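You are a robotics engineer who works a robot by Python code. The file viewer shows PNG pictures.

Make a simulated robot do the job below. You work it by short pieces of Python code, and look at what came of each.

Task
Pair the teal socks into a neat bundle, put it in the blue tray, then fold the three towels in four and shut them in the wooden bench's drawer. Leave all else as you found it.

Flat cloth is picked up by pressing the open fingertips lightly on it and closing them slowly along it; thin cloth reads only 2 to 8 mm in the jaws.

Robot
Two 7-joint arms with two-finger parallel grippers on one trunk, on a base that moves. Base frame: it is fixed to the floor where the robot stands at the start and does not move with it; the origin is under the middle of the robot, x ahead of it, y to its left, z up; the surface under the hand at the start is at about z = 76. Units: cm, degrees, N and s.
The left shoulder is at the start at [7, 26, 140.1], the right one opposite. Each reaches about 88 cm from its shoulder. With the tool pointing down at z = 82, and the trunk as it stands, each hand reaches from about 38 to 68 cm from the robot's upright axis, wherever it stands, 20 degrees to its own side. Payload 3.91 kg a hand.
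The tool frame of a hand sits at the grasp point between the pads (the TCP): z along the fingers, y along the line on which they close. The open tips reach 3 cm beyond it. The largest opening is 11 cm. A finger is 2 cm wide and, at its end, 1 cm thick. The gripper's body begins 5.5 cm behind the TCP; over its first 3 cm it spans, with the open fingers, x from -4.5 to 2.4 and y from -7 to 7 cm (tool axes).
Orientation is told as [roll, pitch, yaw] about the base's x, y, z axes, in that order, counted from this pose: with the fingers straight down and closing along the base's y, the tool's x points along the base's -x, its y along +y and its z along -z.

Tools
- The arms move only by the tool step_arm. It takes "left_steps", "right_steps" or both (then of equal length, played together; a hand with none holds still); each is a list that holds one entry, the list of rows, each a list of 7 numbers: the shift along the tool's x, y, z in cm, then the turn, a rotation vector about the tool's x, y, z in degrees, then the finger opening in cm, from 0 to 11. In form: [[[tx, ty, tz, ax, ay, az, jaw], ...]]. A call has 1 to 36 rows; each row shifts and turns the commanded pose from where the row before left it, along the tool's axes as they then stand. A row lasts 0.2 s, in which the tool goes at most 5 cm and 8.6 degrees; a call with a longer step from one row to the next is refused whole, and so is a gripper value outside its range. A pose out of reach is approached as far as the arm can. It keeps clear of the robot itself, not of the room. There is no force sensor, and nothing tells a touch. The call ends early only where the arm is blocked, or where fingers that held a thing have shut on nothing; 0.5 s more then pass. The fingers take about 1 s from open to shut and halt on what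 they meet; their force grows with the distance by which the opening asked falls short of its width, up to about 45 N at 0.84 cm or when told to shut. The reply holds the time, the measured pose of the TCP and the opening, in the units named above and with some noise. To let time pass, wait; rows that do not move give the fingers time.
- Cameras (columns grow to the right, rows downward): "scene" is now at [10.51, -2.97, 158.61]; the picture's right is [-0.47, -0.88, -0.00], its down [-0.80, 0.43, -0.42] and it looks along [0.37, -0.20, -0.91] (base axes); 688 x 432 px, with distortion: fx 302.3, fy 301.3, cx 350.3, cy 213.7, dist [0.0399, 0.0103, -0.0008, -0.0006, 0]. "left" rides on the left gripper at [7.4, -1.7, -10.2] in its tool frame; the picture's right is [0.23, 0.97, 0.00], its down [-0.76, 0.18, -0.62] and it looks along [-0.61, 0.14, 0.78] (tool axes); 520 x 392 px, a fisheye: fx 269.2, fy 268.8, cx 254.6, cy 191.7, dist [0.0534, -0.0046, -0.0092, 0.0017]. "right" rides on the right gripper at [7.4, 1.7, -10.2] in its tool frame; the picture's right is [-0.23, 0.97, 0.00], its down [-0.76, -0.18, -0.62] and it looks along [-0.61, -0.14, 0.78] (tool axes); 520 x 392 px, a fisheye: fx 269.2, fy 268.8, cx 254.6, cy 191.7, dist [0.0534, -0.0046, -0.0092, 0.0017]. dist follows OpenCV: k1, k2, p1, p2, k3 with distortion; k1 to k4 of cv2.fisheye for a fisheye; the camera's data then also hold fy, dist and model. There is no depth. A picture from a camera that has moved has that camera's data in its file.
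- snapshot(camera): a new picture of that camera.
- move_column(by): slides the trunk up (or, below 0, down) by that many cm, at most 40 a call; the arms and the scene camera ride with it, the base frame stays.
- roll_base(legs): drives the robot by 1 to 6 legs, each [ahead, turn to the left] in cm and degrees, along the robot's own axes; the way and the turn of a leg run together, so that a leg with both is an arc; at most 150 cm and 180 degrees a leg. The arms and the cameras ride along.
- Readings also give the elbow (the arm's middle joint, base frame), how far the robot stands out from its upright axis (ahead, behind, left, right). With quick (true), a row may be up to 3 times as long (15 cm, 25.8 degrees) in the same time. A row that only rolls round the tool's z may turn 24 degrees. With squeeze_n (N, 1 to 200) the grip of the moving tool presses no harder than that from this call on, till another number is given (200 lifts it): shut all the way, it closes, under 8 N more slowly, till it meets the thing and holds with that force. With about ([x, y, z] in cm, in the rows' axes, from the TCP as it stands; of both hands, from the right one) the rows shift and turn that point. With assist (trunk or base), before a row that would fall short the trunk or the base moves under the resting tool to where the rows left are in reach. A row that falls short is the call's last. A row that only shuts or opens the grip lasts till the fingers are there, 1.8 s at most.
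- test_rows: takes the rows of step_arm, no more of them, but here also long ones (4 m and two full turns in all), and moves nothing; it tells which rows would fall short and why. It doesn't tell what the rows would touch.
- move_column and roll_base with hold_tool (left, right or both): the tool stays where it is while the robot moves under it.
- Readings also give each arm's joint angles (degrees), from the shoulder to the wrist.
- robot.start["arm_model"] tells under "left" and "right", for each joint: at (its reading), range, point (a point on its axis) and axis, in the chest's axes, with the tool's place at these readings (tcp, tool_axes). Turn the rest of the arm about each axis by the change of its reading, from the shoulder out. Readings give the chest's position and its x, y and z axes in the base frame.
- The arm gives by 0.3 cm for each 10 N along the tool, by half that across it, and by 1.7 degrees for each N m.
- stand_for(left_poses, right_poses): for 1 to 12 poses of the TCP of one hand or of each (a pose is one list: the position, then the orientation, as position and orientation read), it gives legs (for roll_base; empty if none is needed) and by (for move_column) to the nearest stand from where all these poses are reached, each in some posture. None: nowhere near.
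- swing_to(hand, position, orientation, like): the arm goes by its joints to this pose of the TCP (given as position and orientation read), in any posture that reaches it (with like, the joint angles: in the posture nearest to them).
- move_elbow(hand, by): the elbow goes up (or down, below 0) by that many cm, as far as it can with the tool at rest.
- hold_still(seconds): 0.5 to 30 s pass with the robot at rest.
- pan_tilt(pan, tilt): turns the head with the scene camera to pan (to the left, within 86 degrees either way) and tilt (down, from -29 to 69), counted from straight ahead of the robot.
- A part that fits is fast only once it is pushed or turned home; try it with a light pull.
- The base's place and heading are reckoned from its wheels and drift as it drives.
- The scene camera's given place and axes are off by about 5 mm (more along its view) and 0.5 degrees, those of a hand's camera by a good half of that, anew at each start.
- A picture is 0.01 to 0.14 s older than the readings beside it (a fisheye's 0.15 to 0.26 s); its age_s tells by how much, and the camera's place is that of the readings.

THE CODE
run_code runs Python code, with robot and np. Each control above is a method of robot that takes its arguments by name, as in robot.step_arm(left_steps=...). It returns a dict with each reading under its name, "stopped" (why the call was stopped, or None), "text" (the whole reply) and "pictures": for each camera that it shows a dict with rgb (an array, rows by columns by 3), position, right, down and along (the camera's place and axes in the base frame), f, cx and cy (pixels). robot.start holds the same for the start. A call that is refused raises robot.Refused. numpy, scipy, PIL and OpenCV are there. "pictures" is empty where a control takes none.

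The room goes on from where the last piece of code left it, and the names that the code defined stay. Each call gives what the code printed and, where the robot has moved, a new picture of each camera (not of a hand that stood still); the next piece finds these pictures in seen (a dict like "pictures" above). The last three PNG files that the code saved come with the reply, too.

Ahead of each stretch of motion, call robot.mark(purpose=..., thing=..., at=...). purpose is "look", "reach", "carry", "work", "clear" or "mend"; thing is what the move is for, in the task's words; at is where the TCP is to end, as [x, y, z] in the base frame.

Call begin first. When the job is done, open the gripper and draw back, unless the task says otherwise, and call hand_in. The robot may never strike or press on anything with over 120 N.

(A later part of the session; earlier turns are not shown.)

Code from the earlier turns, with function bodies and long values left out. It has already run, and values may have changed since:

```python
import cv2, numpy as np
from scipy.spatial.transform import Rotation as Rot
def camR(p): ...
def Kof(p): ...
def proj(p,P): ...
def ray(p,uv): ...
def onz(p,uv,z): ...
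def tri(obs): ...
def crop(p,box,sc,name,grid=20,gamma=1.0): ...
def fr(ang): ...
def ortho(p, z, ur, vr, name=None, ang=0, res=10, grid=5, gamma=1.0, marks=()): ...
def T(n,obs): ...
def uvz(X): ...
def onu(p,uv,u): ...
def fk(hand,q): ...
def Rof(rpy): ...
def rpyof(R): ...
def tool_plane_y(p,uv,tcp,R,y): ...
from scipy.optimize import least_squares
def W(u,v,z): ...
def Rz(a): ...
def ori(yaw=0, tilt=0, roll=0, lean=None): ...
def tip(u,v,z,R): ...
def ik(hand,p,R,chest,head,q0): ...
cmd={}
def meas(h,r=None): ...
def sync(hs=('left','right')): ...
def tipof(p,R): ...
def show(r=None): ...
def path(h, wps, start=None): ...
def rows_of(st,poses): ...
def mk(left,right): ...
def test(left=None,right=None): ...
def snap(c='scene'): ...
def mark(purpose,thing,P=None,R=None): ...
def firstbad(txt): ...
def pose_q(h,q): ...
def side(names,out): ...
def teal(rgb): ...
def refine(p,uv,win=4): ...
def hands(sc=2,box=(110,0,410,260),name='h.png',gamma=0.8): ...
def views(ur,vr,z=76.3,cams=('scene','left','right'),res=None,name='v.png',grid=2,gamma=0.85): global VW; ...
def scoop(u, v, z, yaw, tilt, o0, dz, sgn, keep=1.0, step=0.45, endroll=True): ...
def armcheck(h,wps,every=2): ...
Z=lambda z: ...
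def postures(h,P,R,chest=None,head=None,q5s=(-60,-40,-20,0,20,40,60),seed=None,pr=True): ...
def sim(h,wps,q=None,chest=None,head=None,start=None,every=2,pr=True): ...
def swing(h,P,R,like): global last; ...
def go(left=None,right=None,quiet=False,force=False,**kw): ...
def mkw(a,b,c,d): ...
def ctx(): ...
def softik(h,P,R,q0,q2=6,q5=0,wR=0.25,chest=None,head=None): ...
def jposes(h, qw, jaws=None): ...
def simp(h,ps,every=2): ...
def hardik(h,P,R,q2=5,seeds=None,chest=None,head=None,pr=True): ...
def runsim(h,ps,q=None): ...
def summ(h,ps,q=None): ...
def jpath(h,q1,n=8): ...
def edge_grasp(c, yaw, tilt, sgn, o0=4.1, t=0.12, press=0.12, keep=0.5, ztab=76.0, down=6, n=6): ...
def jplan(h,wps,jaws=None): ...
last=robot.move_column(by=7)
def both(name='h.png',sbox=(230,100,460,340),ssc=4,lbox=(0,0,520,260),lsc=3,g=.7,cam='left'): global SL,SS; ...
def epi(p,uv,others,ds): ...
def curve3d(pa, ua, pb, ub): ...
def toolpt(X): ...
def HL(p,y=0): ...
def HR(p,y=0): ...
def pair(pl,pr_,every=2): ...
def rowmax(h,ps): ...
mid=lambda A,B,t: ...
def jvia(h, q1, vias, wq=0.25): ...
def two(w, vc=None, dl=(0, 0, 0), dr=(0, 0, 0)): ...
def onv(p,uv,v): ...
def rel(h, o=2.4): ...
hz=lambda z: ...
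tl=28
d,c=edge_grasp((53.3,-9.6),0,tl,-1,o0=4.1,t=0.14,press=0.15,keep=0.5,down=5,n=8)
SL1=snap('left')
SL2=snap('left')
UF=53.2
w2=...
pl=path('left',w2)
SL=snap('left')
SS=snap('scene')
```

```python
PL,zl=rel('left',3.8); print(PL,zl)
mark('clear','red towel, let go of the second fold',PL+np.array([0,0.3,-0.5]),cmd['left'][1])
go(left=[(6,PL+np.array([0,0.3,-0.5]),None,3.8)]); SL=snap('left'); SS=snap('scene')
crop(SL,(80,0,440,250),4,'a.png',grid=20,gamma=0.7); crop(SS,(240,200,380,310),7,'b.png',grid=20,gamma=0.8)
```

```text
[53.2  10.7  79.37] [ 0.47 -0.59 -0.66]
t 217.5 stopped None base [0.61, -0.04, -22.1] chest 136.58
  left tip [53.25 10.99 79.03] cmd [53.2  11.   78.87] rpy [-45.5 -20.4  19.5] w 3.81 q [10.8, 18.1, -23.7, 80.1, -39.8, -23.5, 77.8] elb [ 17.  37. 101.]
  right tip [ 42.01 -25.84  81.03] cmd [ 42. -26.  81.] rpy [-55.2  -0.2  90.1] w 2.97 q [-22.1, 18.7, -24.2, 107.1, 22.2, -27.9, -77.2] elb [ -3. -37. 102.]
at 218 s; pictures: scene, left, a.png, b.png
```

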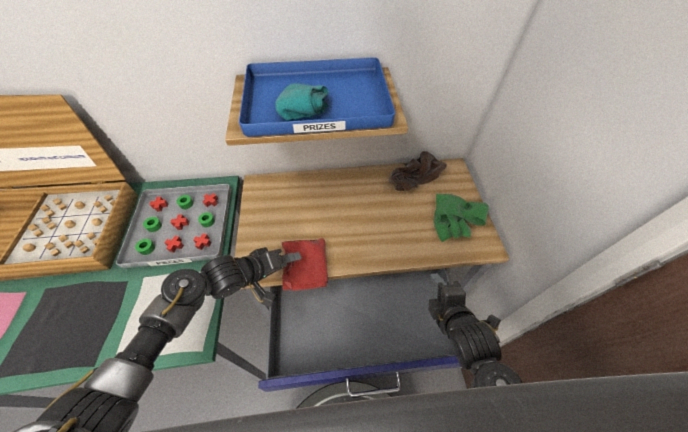

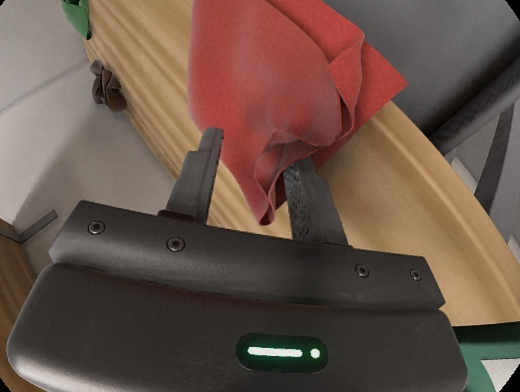

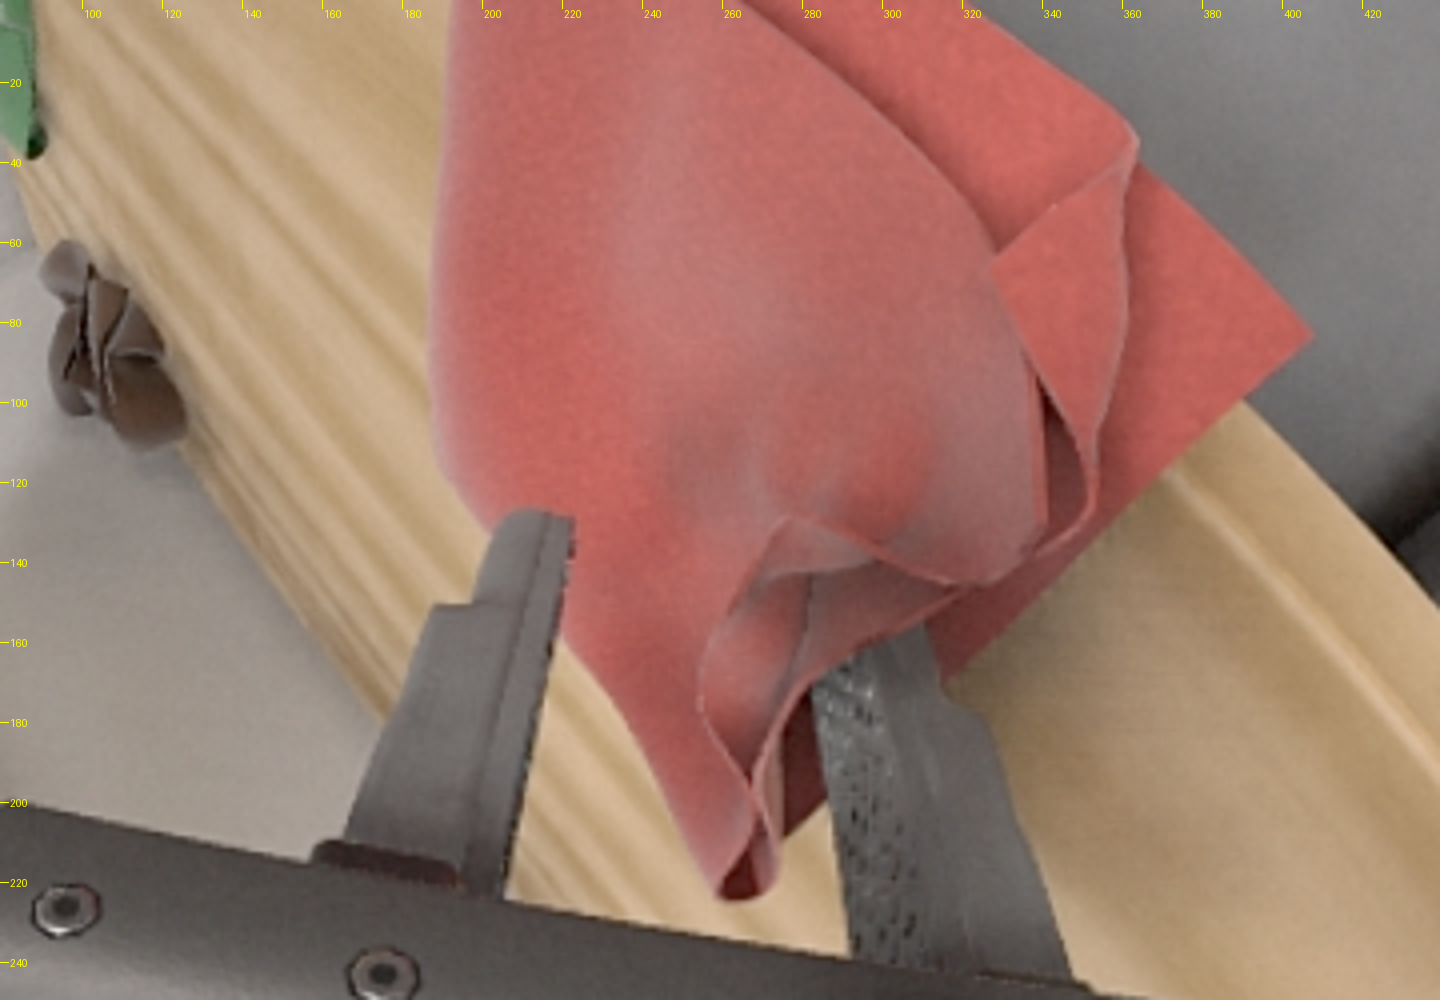

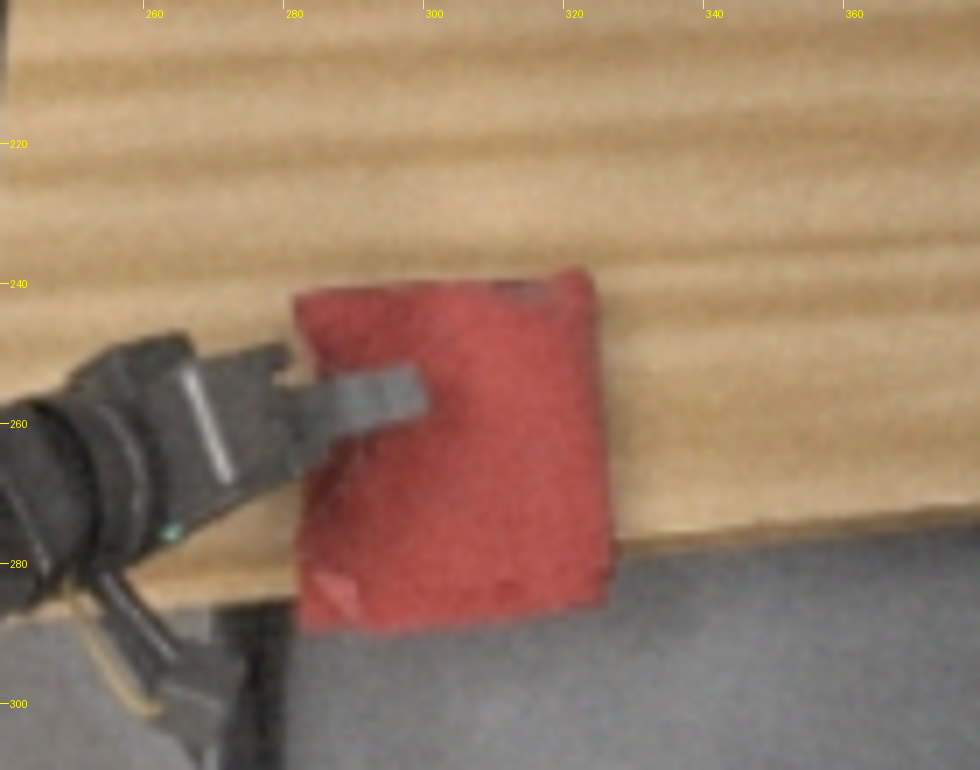

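```python
P0=tipof(*cmd['left'][:2]); Rn=cmd['left'][1]
w=[(4,P0+np.array([-0.8,4.2,1.0]),None,3.8),(5,(49.5,16.5,83.5),mid(Rn,HL(60,10),0.45),3.8)]
summ('left',w); mark('clear','red towel, draw the finger out',w[-1][1],w[-1][2])
go(left=w); SL=snap('left'); SS=snap('scene')
crop(SL,(80,0,440,250),4,'a.png',grid=20,gamma=0.7); crop(SS,(260,220,350,305),11,'b.png',grid=10,gamma=0.8)
views((42,66),(-4,20),z=76.8,cams=('scene','left'),name='c.png')
```

```text
left n 9 err 0.0 qend [  7.  31. -39. 106. -18. -48.  32.] 
   qmin [  7.  19. -39.  80. -43. -48.  32.] qmax [ 10.  31. -21. 106. -18. -21.  80.] maxdq 13.0 
   elb [ 14.  37. 101.] [ 17.  44. 104.] j6 [36. 23. 93.] [ 43.  28. 100.] tip [49.5 11.6 79. ] [53.1 16.5 83.5]
Traceback (most recent call last):
  File "code114", line 4, in <module>
    go(left=w); SL=snap('left'); SS=snap('scene')
    ~~^^^^^^^^
  File "code44", line 9, in go
    r=_go(left,right,quiet,**kw)
  File "code10", line 45, in go
    a=np.array(rows_of(cmd[h],v)); assert np.linalg.norm(a[:,:3],axis=1).max()<=4.99 and np.linalg.norm(a[:,3:6],axis=1).max()<=8.55,(h,np.linalg.norm(a[:,:3],axis=1).max(),np.linalg.norm(a[:,3:6],axis=1).max())
                                          ^^^^^^^^^^^^^^^^^^^^^^^^^^^^^^^^^^^^^^^^^^^^^^^^^^^^^^^^^^^^^^^^^^^^^^^^^^^^^^^^^^^^^^^^^^
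AssertionError: ('left', np.float64(1.4754891533571526), np.float64(14.523854861839837))
at 218 s; pictures: scene
```

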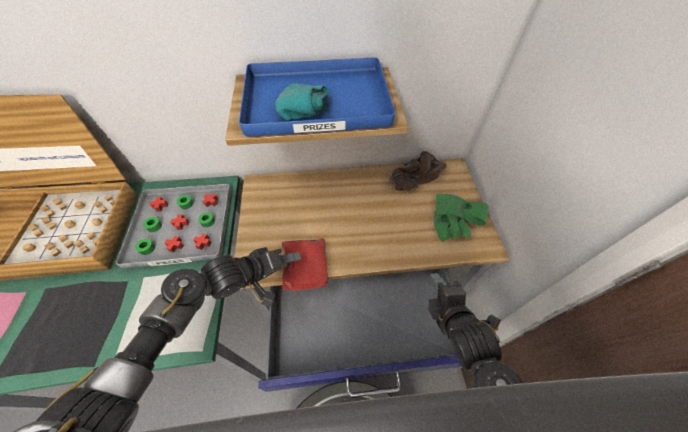

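```python
Rf=HR(60,-5); print(np.degrees(Rot.from_matrix(Rn.T@Rf).magnitude()))
w=[(4,P0+np.array([-0.8,4.2,1.0]),None,3.8),(6,(49.5,15.5,83),mid(Rn,Rf,0.55),3.8)]
o=summ('left',w); print(rowmax('left',path('left',w)))
w3=[(6,(44,9,78.5),Rf,3.5),(4,(48,8.5,76.5),Rf,3.5),(10,(38,9,67),HR(25,0),0)]
sim('left',w3,q=o[-1,:7],start=path('left',w)[-1],every=4)
mark('clear','red towel, draw the finger out',w[-1][1],w[-1][2])
go(left=w); SL=snap('left'); SS=snap('scene')
crop(SL,(80,0,440,250),4,'a.png',grid=20,gamma=0.7); crop(SS,(260,220,350,305),11,'b.png',grid=10,gamma=0.8)
views((42,66),(-4,20),z=76.8,cams=('scene','left'),name='c.png')
```

```text
67.06214885188359
left n 10 err 0.0 qend [-11.  11. -12. 101. -17. -28.  85.] 
   qmin [-11.  11. -23.  80. -43. -28.  78.] qmax [ 10.  23. -12. 101. -17. -21.  86.] maxdq 6.0 
   elb [ 4. 32. 99.] [ 17.  40. 102.] j6 [33. 24. 93.] [43. 28. 95.] tip [49.5 11.6 79. ] [53.1 15.5 83. ]
(np.float64(1.5), np.float64(7.51))
  4 tip [45.4 10.9 80.2] [-20.  -6. -14.  97.   5. -19.  75.] 0.0 elb [ -2.  21. 100.] j5 [19. 16. 93.] j6 [27. 15. 91.]
  8 tip [46.   8.6 77.5] [-18. -13. -13.  87.  12. -10.  75.] 0.0 elb [ -1.  17. 101.] j5 [20. 11. 91.] j6 [27. 10. 89.]
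  12 tip [47.   8.6 74.7] [-14. -14. -12.  82.  13. -14.  75.] 0.0 elb [  2.  16. 100.] j5 [22. 10. 90.] j6 [29. 10. 87.]
  16 tip [41.5  8.8 69.7] [-15. -17. -10.  82.  19. -27.  72.] 0.0 elb [  1.  14. 101.] j5 [21.  9. 90.] j6 [28.  9. 87.]
  20 tip [38.  9. 67.] [-14. -19.  -9.  79.  27. -38.  68.] 0.0 elb [  2.  13. 101.] j5 [22.  7. 91.] j6 [29.  9. 87.]
t 219.9 stopped None base [0.61, -0.04, -22.1] chest 136.58
  left tip [49.52 15.47 83.11] cmd [49.5 15.5 83. ] rpy [-56.4 -11.2  56.6] w 3.81 q [-10.6, 10.7, -11.7, 100.9, -17.1, -29.1, 85.3] elb [ 4. 32. 99.]
  right tip [ 41.99 -25.87  81.03] cmd [ 42. -26.  81.] rpy [-55.2  -0.2  90.1] w 2.97 q [-22.1, 18.7, -24.2, 107.1, 22.2, -27.9, -77.2] elb [ -3. -37. 102.]
at 220 s; pictures: scene, left, a.png, b.png, c.png
```

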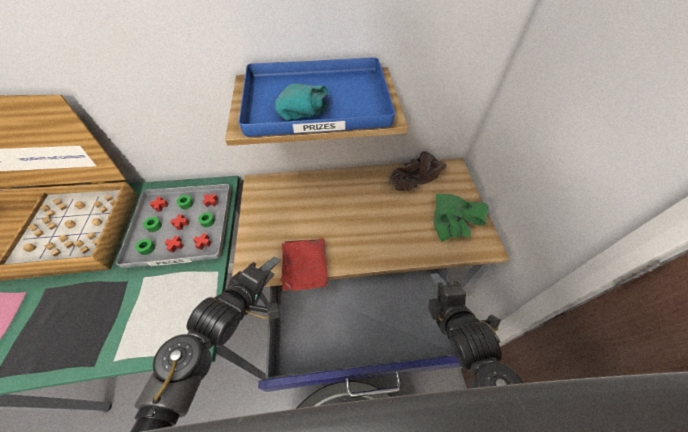

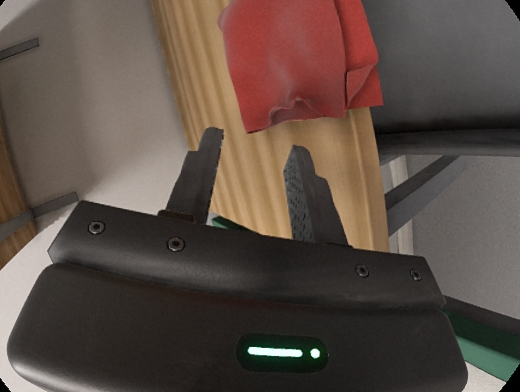

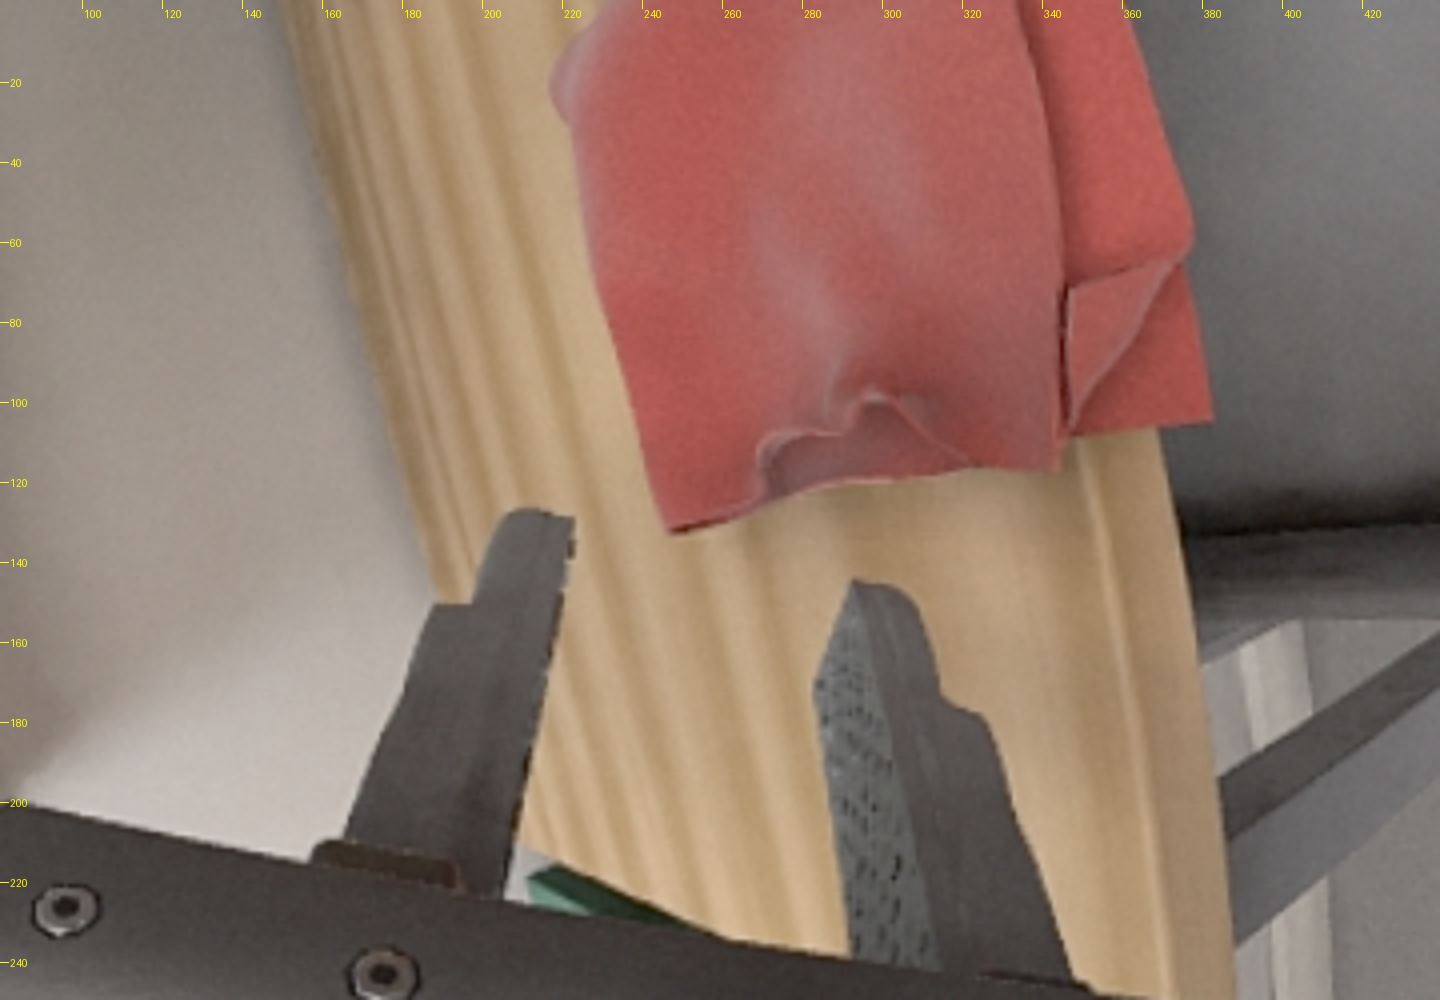

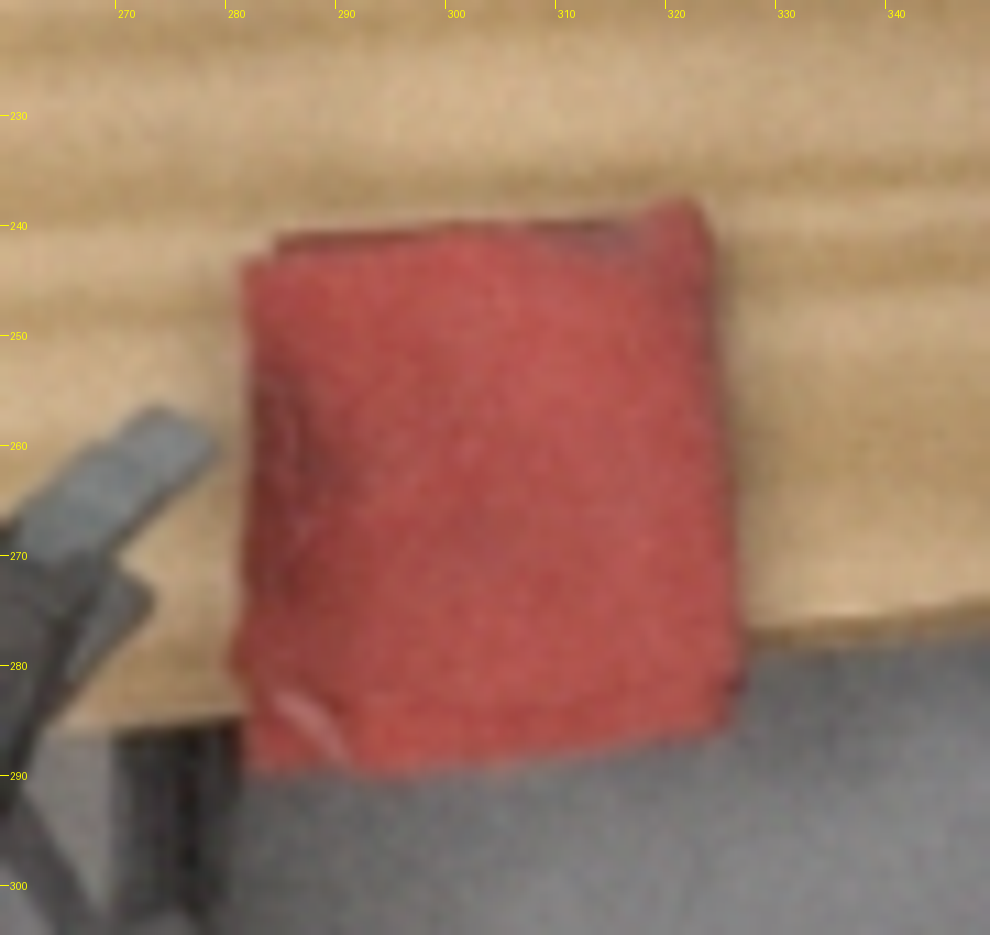

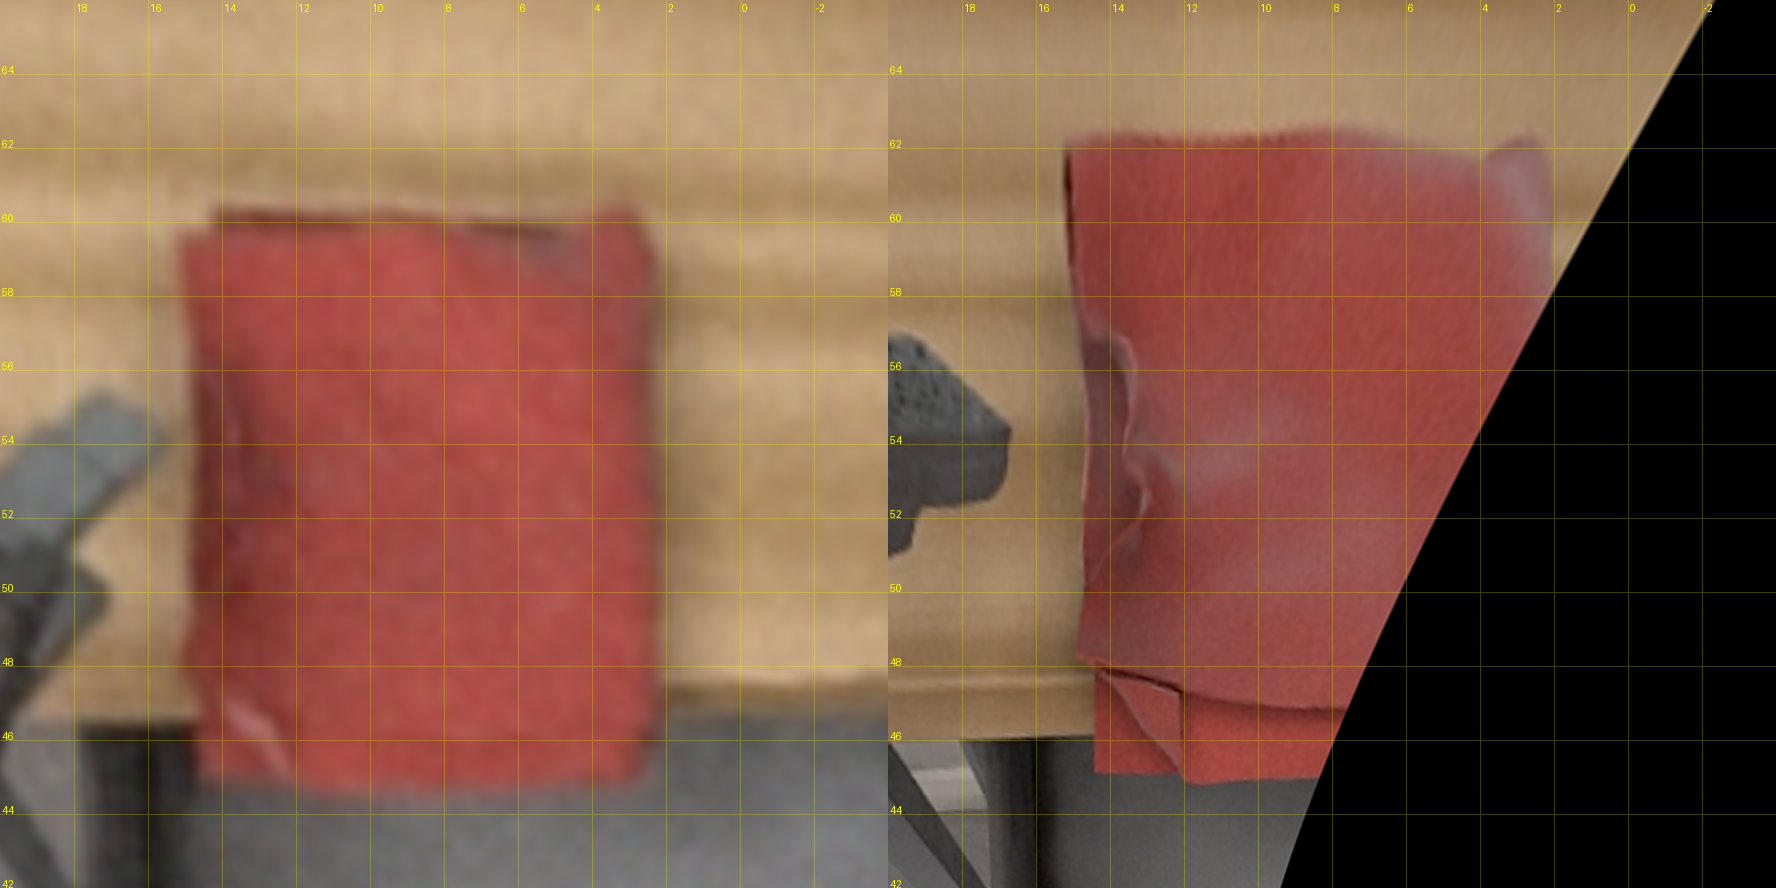

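```python
VP=8.4; Rf=HR(68,-8)
w=[(5,(44,11,79),mid(cmd['left'][1],Rf,0.8),4.4),(4,(43.8,VP+0.6,76.4),Rf,4.4),(4,(48.1,VP,76.35),Rf,4.4)]
wc=[(5,(47.6,VP,76.3),Rf,1.2),(2,(47.5,VP,76.3),Rf,0),(1,None,None,0)]
wd=[(5,(43,VP,75),HR(57,-8),0),(4,(39.8,VP,71.5),HR(42,-8),0),(5,(37.5,VP,67.3),HR(24,-8),0)]
summ('left',w+wc+wd); test(left=w+wc+wd)
mark('reach','red towel, folded, by its near edge',w[-1][1],Rf)
go(left=w); SL=snap('left')
crop(SL,(130,0,430,250),4,'a.png',grid=20,gamma=0.7)
```

```text
left n 35 err 0.0 qend [-14. -17. -11.  82.  23. -43.  65.] 
   qmin [-22. -17. -12.  77. -14. -43.  65.] qmax [-13.   9. -11. 100.  23.   4.  84.] maxdq 6.0 
   elb [-3. 14. 99.] [  2.  31. 101.] j6 [24. 10. 85.] [32. 23. 94.] tip [37.5  8.4 67.3] [48.9 15.1 82.7]
left_steps 35 max step 2.42 5.45
every row is in reach
t 223.0 stopped None base [0.61, -0.04, -22.1] chest 136.62
  left tip [48.06  8.37 76.45] cmd [48.1   8.4  76.35] rpy [-68.    0.1  81.9] w 4.42 q [-13.0, -8.0, -17.1, 77.3, 10.6, 2.4, 82.6] elb [  2.  20. 100.]
  right tip [ 42.   -25.83  81.03] cmd [ 42. -26.  81.] rpy [-55.2  -0.2  90.1] w 2.97 q [-22.1, 18.7, -24.3, 107.0, 22.2, -27.8, -77.2] elb [ -3. -37. 102.]
at 223 s; pictures: scene, left, a.png
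```

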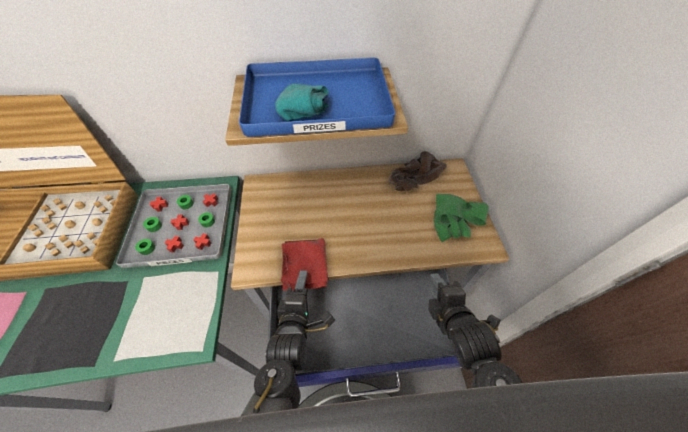

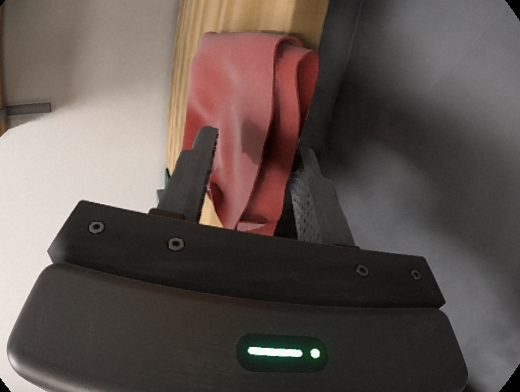

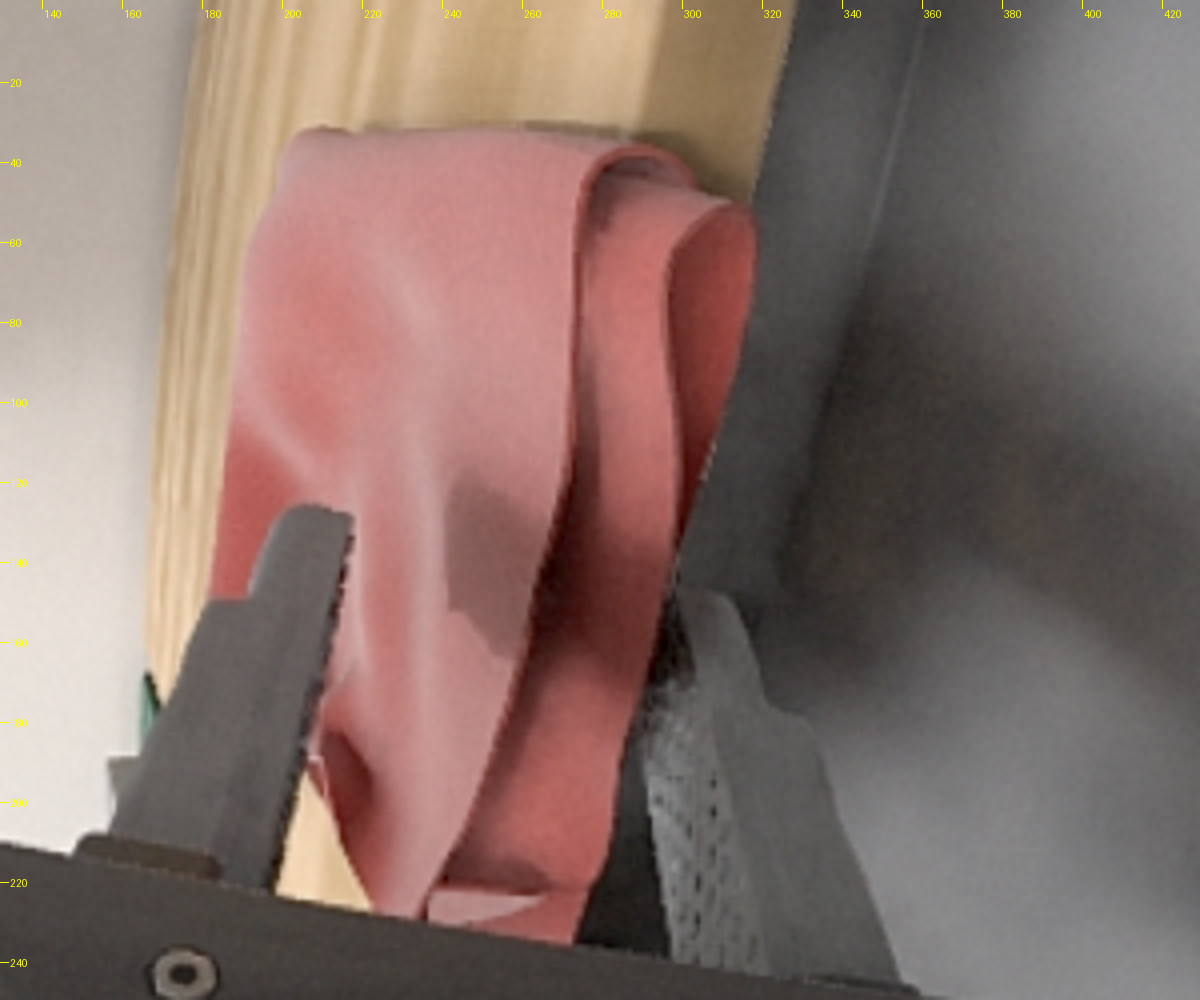

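```python
wc=[(5,(47.9,VP,76.45),Rf,1.2),(2,(47.9,VP,76.5),Rf,0),(1,None,None,0)]
go(left=wc); SL1=snap('left')
assert last['left_width']>0.2
wd=[(5,(43.3,VP,75.3),HR(58,-8),0),(5,(39.8,VP,71.3),HR(42,-8),0),(6,(37.5,VP,67.3),HR(24,-8),0)]
mark('carry','red towel, into the drawer',wd[-1][1],wd[-1][2])
go(left=wd); SL=snap('left'); SS=snap('scene')
crop(SL1,(130,0,430,250),3,'a.png',grid=20,gamma=0.7); crop(SL,(60,0,430,260),3,'b.png',grid=20,gamma=0.6); crop(SS,(250,260,370,390),7,'c.png',grid=20,gamma=0.7)
```

```text
t 225.8 stopped None base [0.61, -0.04, -22.1] chest 136.62
  left tip [47.9   8.36 76.61] cmd [47.9  8.4 76.5] rpy [-68.    0.1  81.9] w 0.39 q [-13.4, -8.0, -17.2, 77.9, 10.6, 2.1, 82.4] elb [  2.  20. 100.]
  right tip [ 42.   -25.85  81.03] cmd [ 42. -26.  81.] rpy [-55.2  -0.2  90.1] w 2.97 q [-22.1, 18.7, -24.3, 107.0, 22.2, -27.8, -77.2] elb [ -3. -37. 102.]
t 229.4 stopped None base [0.61, -0.04, -22.1] chest 136.58
  left tip [37.51  8.39 67.41] cmd [37.5  8.4 67.3] rpy [-24.2   0.   81.9] w 0.39 q [-12.0, -6.5, -25.8, 81.8, 24.6, -46.7, 81.9] elb [ 2. 20. 99.]
  right tip [ 42.02 -25.84  81.04] cmd [ 42. -26.  81.] rpy [-55.2  -0.2  90.1] w 2.97 q [-22.1, 18.7, -24.2, 107.1, 22.2, -27.9, -77.2] elb [ -3. -37. 102.]
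at 229 s; pictures: scene, left, a.png, b.png, c.png
```

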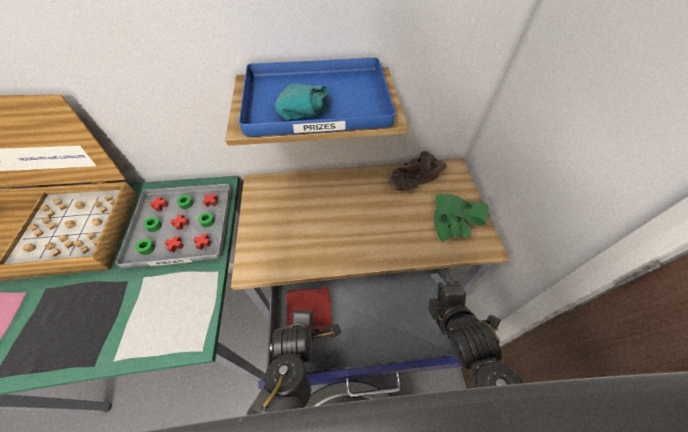

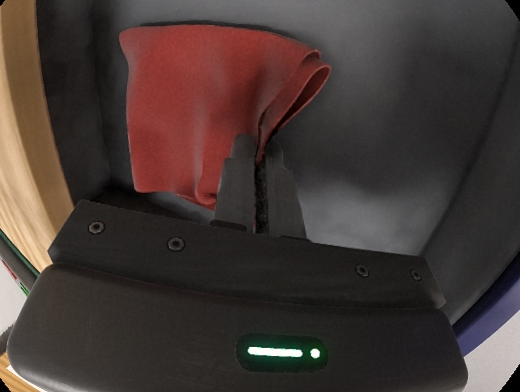

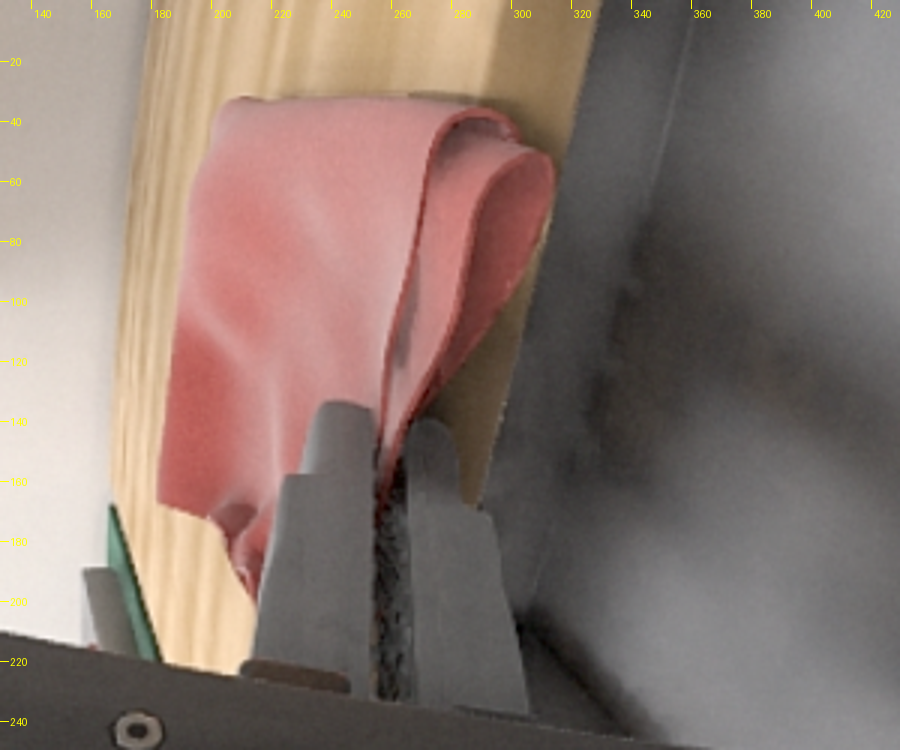

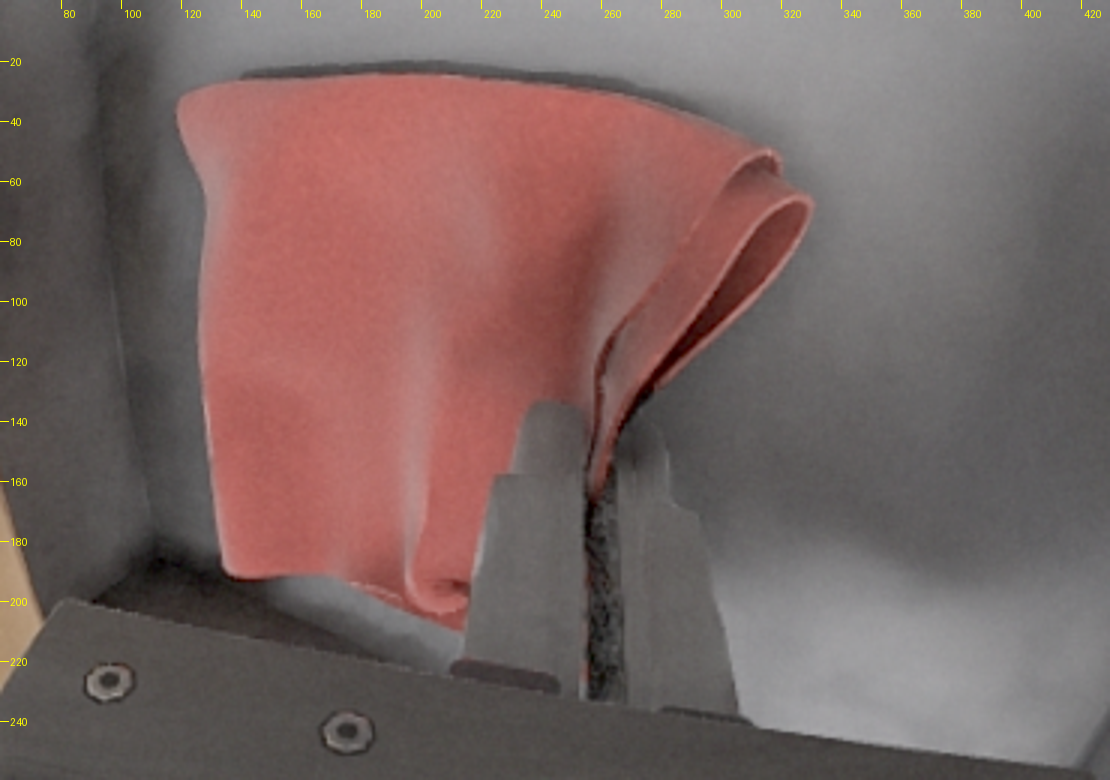

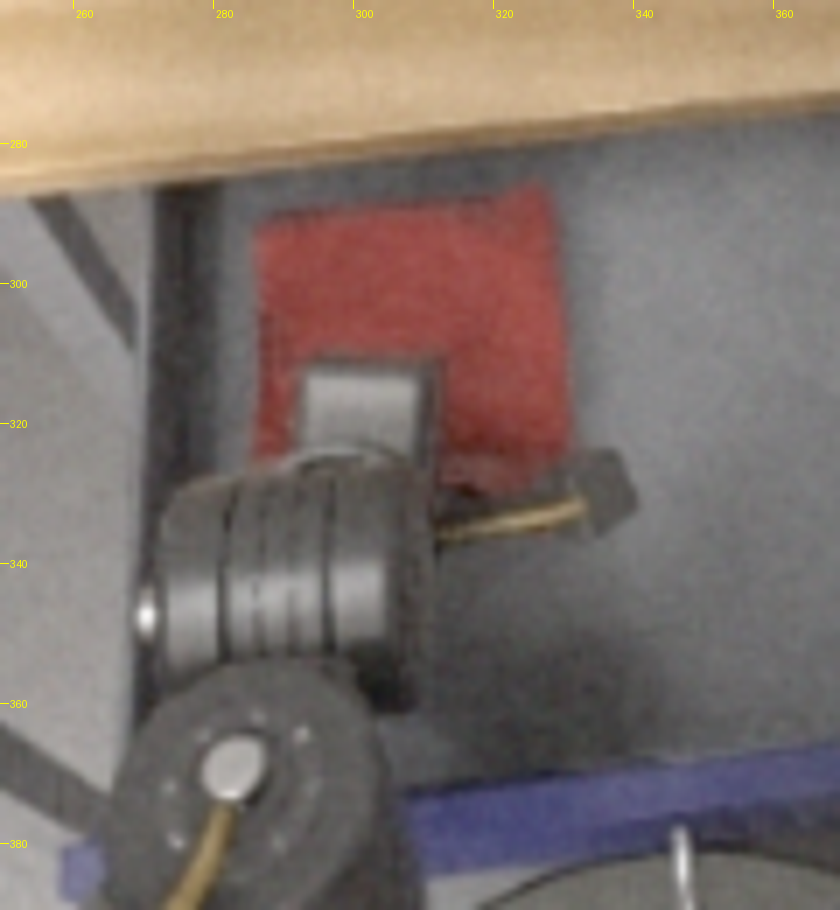

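```python
ims=[snap('scene') for _ in range(6)]
SSa=dict(ims[0]); SSa['rgb']=np.mean([i['rgb'].astype(float) for i in ims],0).astype(np.uint8)
def avg(cam,n=6):
    ims=[snap(cam) for _ in range(n)]; p=dict(ims[0]); p['rgb']=np.mean([i['rgb'].astype(float) for i in ims],0).astype(np.uint8); return p
crop(SSa,(425,185,500,248),14,'a.png',grid=10,gamma=0.6)
crop(SSa,(382,142,455,200),14,'b.png',grid=10,gamma=0.45)
SRa=avg('right'); crop(SRa,(80,0,240,120),7,'c.png',grid=20,gamma=0.6)
```

```text
at 229 s; pictures: a.png, b.png, c.png
```

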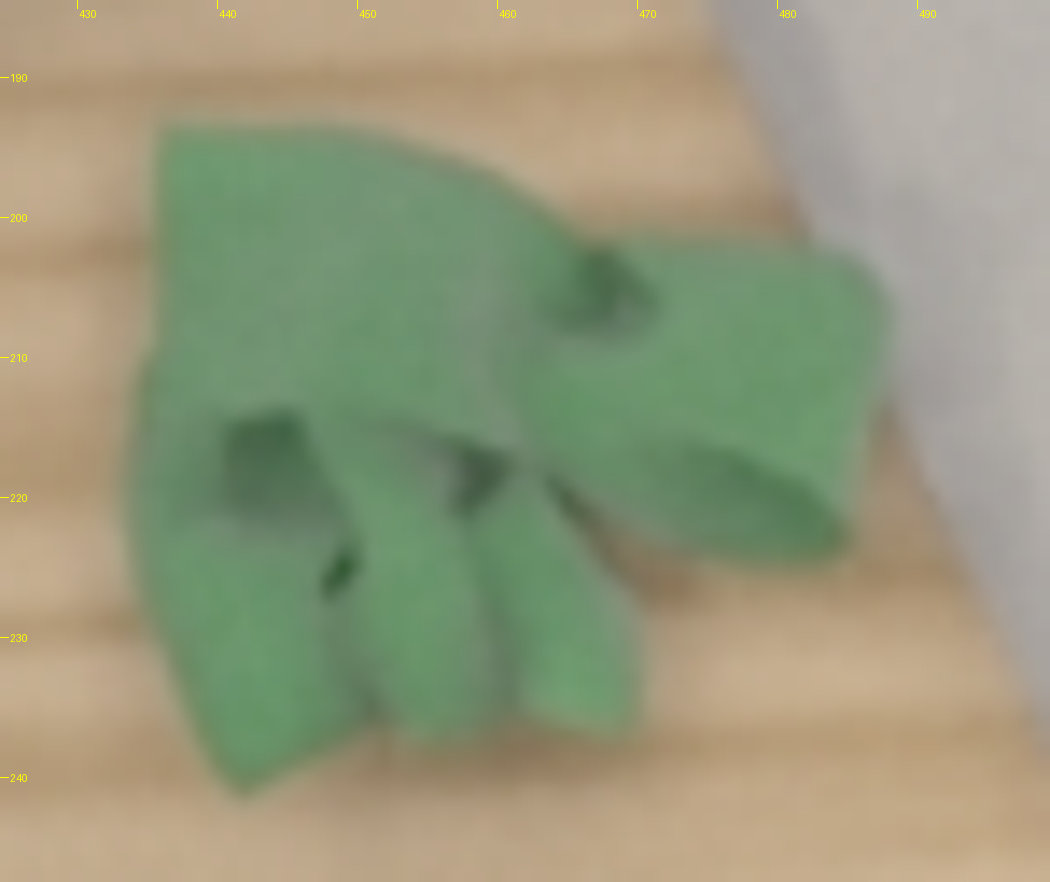

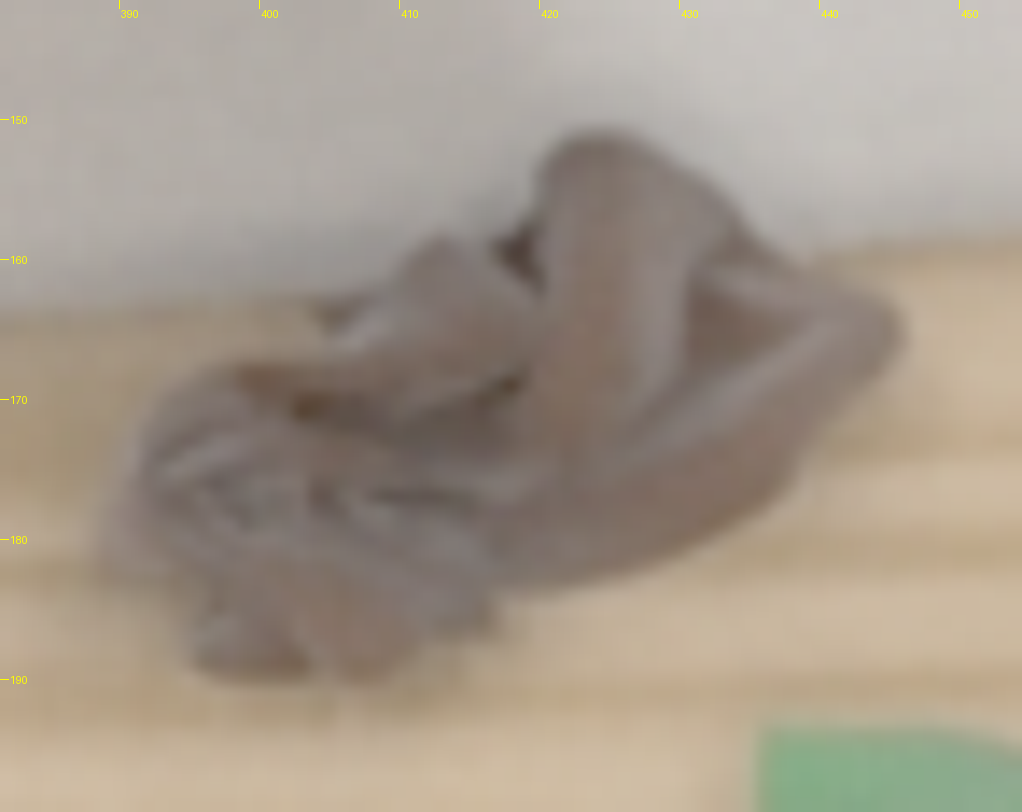

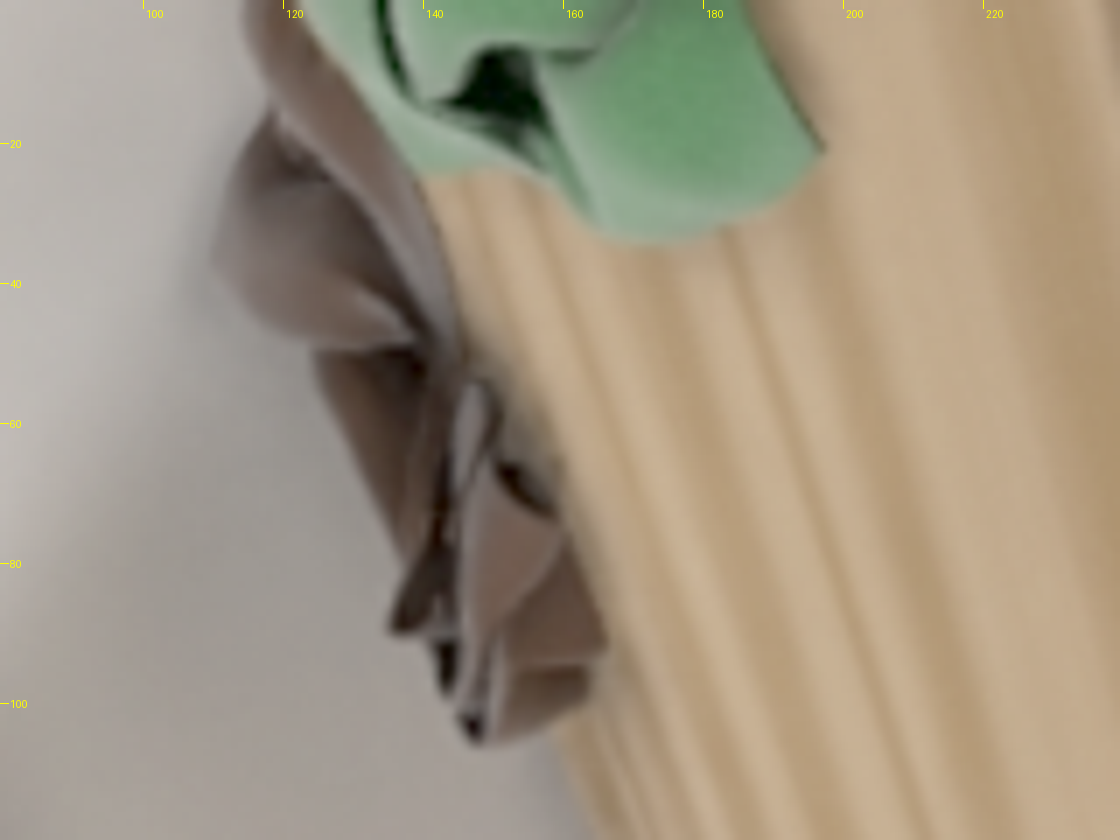

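```python
print(uvz(onz(SSa,[(442,241.5),(436,230),(451,235.5),(436,193.5),(433.5,220)],76.3)).round(1))
print('tri',T('c',[(SSa,(442,241.5)),(SRa,(197,22))]))
for tt in (0,-15,-25):
    print('tilt',tt); wr=[(10,(55.5,-33.3,82),ori(88,tt,-8),4.1),(5,(57.3,-33.3,76.3),ori(88,tt,-2),4.1)]
    o=summ('right',wr); print(uvz(ori(88,tt,0)[:,2]).round(2))
    w2=[(8,(54,-26,95),ori(110,tt*0.7,-25),0),(12,(50,0,117.6),ori(172,0,-66),0)]
    summ('right',path('right',w2,path('right',wr)[-1]),o[-1,:7])
```

```text
[[ 55.6 -33.1  76.3]
 [ 59.8 -32.3  76.3]
 [ 57.4 -36.4  76.3]
 [ 74.  -36.2  76.3]
 [ 63.5 -32.5  76.3]]
c [ 39.21 -51.58  76.17] uv 55.67 -33.13 [0.03, 0.03]
tri [ 39.21 -51.58  76.17]
tilt 0
right n 15 err 0.0 qend [ 27.   9.   6.  57. -34. -81. -63.] 
   qmin [-21.   3. -24.  57. -44. -91. -77.] qmax [ 27.  21.  18. 109.  21. -33. -55.] maxdq 18.0 
   elb [ -3. -39.  99.] [ 27. -29. 105.] j6 [ 25. -33.  95.] [ 57. -26. 104.] tip [ 42.3 -33.3  76.3] [ 57.3 -26.2  82. ]
[ 0.  0. -1.]
right n 20 err 12.26 qend [  20.  -21.  -28.  131.   56. -113. -170.] 
   qmin [  16.  -21.  -28.   60.  -54. -113. -170.] qmax [ 25.   8.  42. 131.  56. -81. -64.] maxdq 22.0 
   elb [ 20. -32. 102.] [ 26. -11. 105.] j6 [ 38. -33.  99.] [ 56. -12. 128.] tip [ 50.  -33.1  76.9] [ 57.2   0.  117.6]
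tilt -15
right n 15 err 0.0 qend [ 26.   8. -16.  60.   7. -84. -85.] 
   qmin [-21.   8. -24.  60.   7. -93. -85.] qmax [ 26.  18. -16. 109.  22. -33. -78.] maxdq 9.0 
   elb [ -3. -37. 100.] [ 27. -31. 104.] j6 [ 25. -28.  95.] [ 57. -26. 103.] tip [ 42.3 -33.3  76.3] [ 57.3 -26.2  82. ]
[-0.01 -0.26 -0.97]
right n 20 err 12.26 qend [  20.  -21.  -28.  131.   56. -113. -170.] 
   qmin [   9.  -21.  -28.   64.   -1. -113. -170.] qmax [ 24.  10.  13. 131.  56. -84. -86.] maxdq 13.0 
   elb [ 17. -32. 100.] [ 25. -11. 105.] j6 [ 38. -28.  98.] [ 56. -12. 128.] tip [ 50.  -33.1  76.9] [ 57.2   0.  117.6]
tilt -25
right n 15 err 0.0 qend [ 29.   7. -31.  52.  31. -83. -96.] 
   qmin [-21.   7. -41.  52.  23. -95. -97.] qmax [ 29.  20. -24. 109.  43. -34. -80.] maxdq 9.0 
   elb [ -3. -37. 100.] [ 28. -29. 105.] j6 [ 25. -26.  95.] [ 57. -24. 102.] tip [ 42.3 -33.3  76.3] [ 57.3 -26.2  82. ]
[-0.01 -0.42 -0.91]
right n 20 err 12.26 qend [  20.  -21.  -28.  131.   56. -113. -170.] 
   qmin [  12.  -21.  -35.   58.   20. -113. -170.] qmax [ 27.  21.   6. 131.  56. -84. -97.] maxdq 22.0 
   elb [ 18. -38. 100.] [ 27. -11. 105.] j6 [ 38. -25.  97.] [ 56. -12. 128.] tip [ 50.  -33.1  76.9] [ 57.2   0.  117.6]
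at 229 s; pictures: none, as the robot has not moved
```

```python
qH=np.array([52.6,26.8,-44.2,114.4,-60.3,-6.5,-18.7])
C=np.array([55.67,-33.13]); dg=np.array([np.cos(np.radians(-24)),np.sin(np.radians(-24))])
def jblend(h,q0,q1,vias,wq=0.25):
    ch,hd=ctx(); Rb=Rz(hd); out=[]
    for fr_,P in vias:
        qb=q0+(q1-q0)*fr_; pc=Rb.T@(W(*P)-ch)
        def f(q):
            a,b,_,_=fk(h,q); return np.r_[10*(a+3*b[:,2]-pc),wq*(q-qb)]
        out.append(least_squares(f,qb).x)
    return out
for tt in (0,10,18):
    print('tilt',tt)
    d,c=edge_grasp(C+1.0*dg,66,tt,1,o0=4.0,t=0.08,press=0.15,keep=0.5,down=5,n=8)
    wr=[(11,(56,-33.3,81.5),ori(67,tt,-8),4.0)]+d
    o=summ('right',wr); print(uvz(ori(66,tt,0)[:,2]).round(2),rowmax('right',path('right',wr)))
```

```text
tilt 0
right n 16 err 0.0 qend [ 24.   5.   8.  61.  -7. -84. -67.] 
   qmin [-21.   4. -24.  61.  -9. -91. -77.] qmax [ 24.  18.   8. 109.  22. -33. -64.] maxdq 9.0 
   elb [ -3. -37.  99.] [ 26. -29. 104.] j6 [ 25. -33.  94.] [ 56. -26. 103.] tip [ 42.3 -33.5  75.9] [ 56.6 -26.2  81.5]
[ 0.  0. -1.] (np.float64(2.3), np.float64(5.65))
tilt 10
right n 16 err 0.0 qend [ 25.   6.  21.  58. -40. -79. -48.] 
   qmin [-21.   1. -24.  58. -47. -88. -76.] qmax [ 25.  20.  28. 109.  21. -32. -43.] maxdq 16.0 
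   elb [ -3. -38.  99.] [ 26. -28. 104.] j6 [ 25. -37.  94.] [ 55. -26. 103.] tip [ 42.3 -33.5  76.1] [ 56.6 -26.2  81.5]
[ 0.07  0.16 -0.98] (np.float64(2.3), np.float64(5.56))
tilt 18
right n 16 err 0.0 qend [ 29.  18.   6.  47. -65. -56. -18.] 
   qmin [-21.  16. -23.  47. -78. -62. -75.] qmax [ 29.  22.  12. 109.  20. -32.  -4.] maxdq 18.0 
   elb [ -3. -39. 101.] [ 28. -37. 107.] j6 [ 25. -40.  94.] [ 53. -26. 102.] tip [ 42.3 -33.5  76.2] [ 56.6 -26.2  81.5]
[ 0.13  0.28 -0.95] (np.float64(2.31), np.float64(5.62))
at 229 s; pictures: none, as the robot has not moved
```

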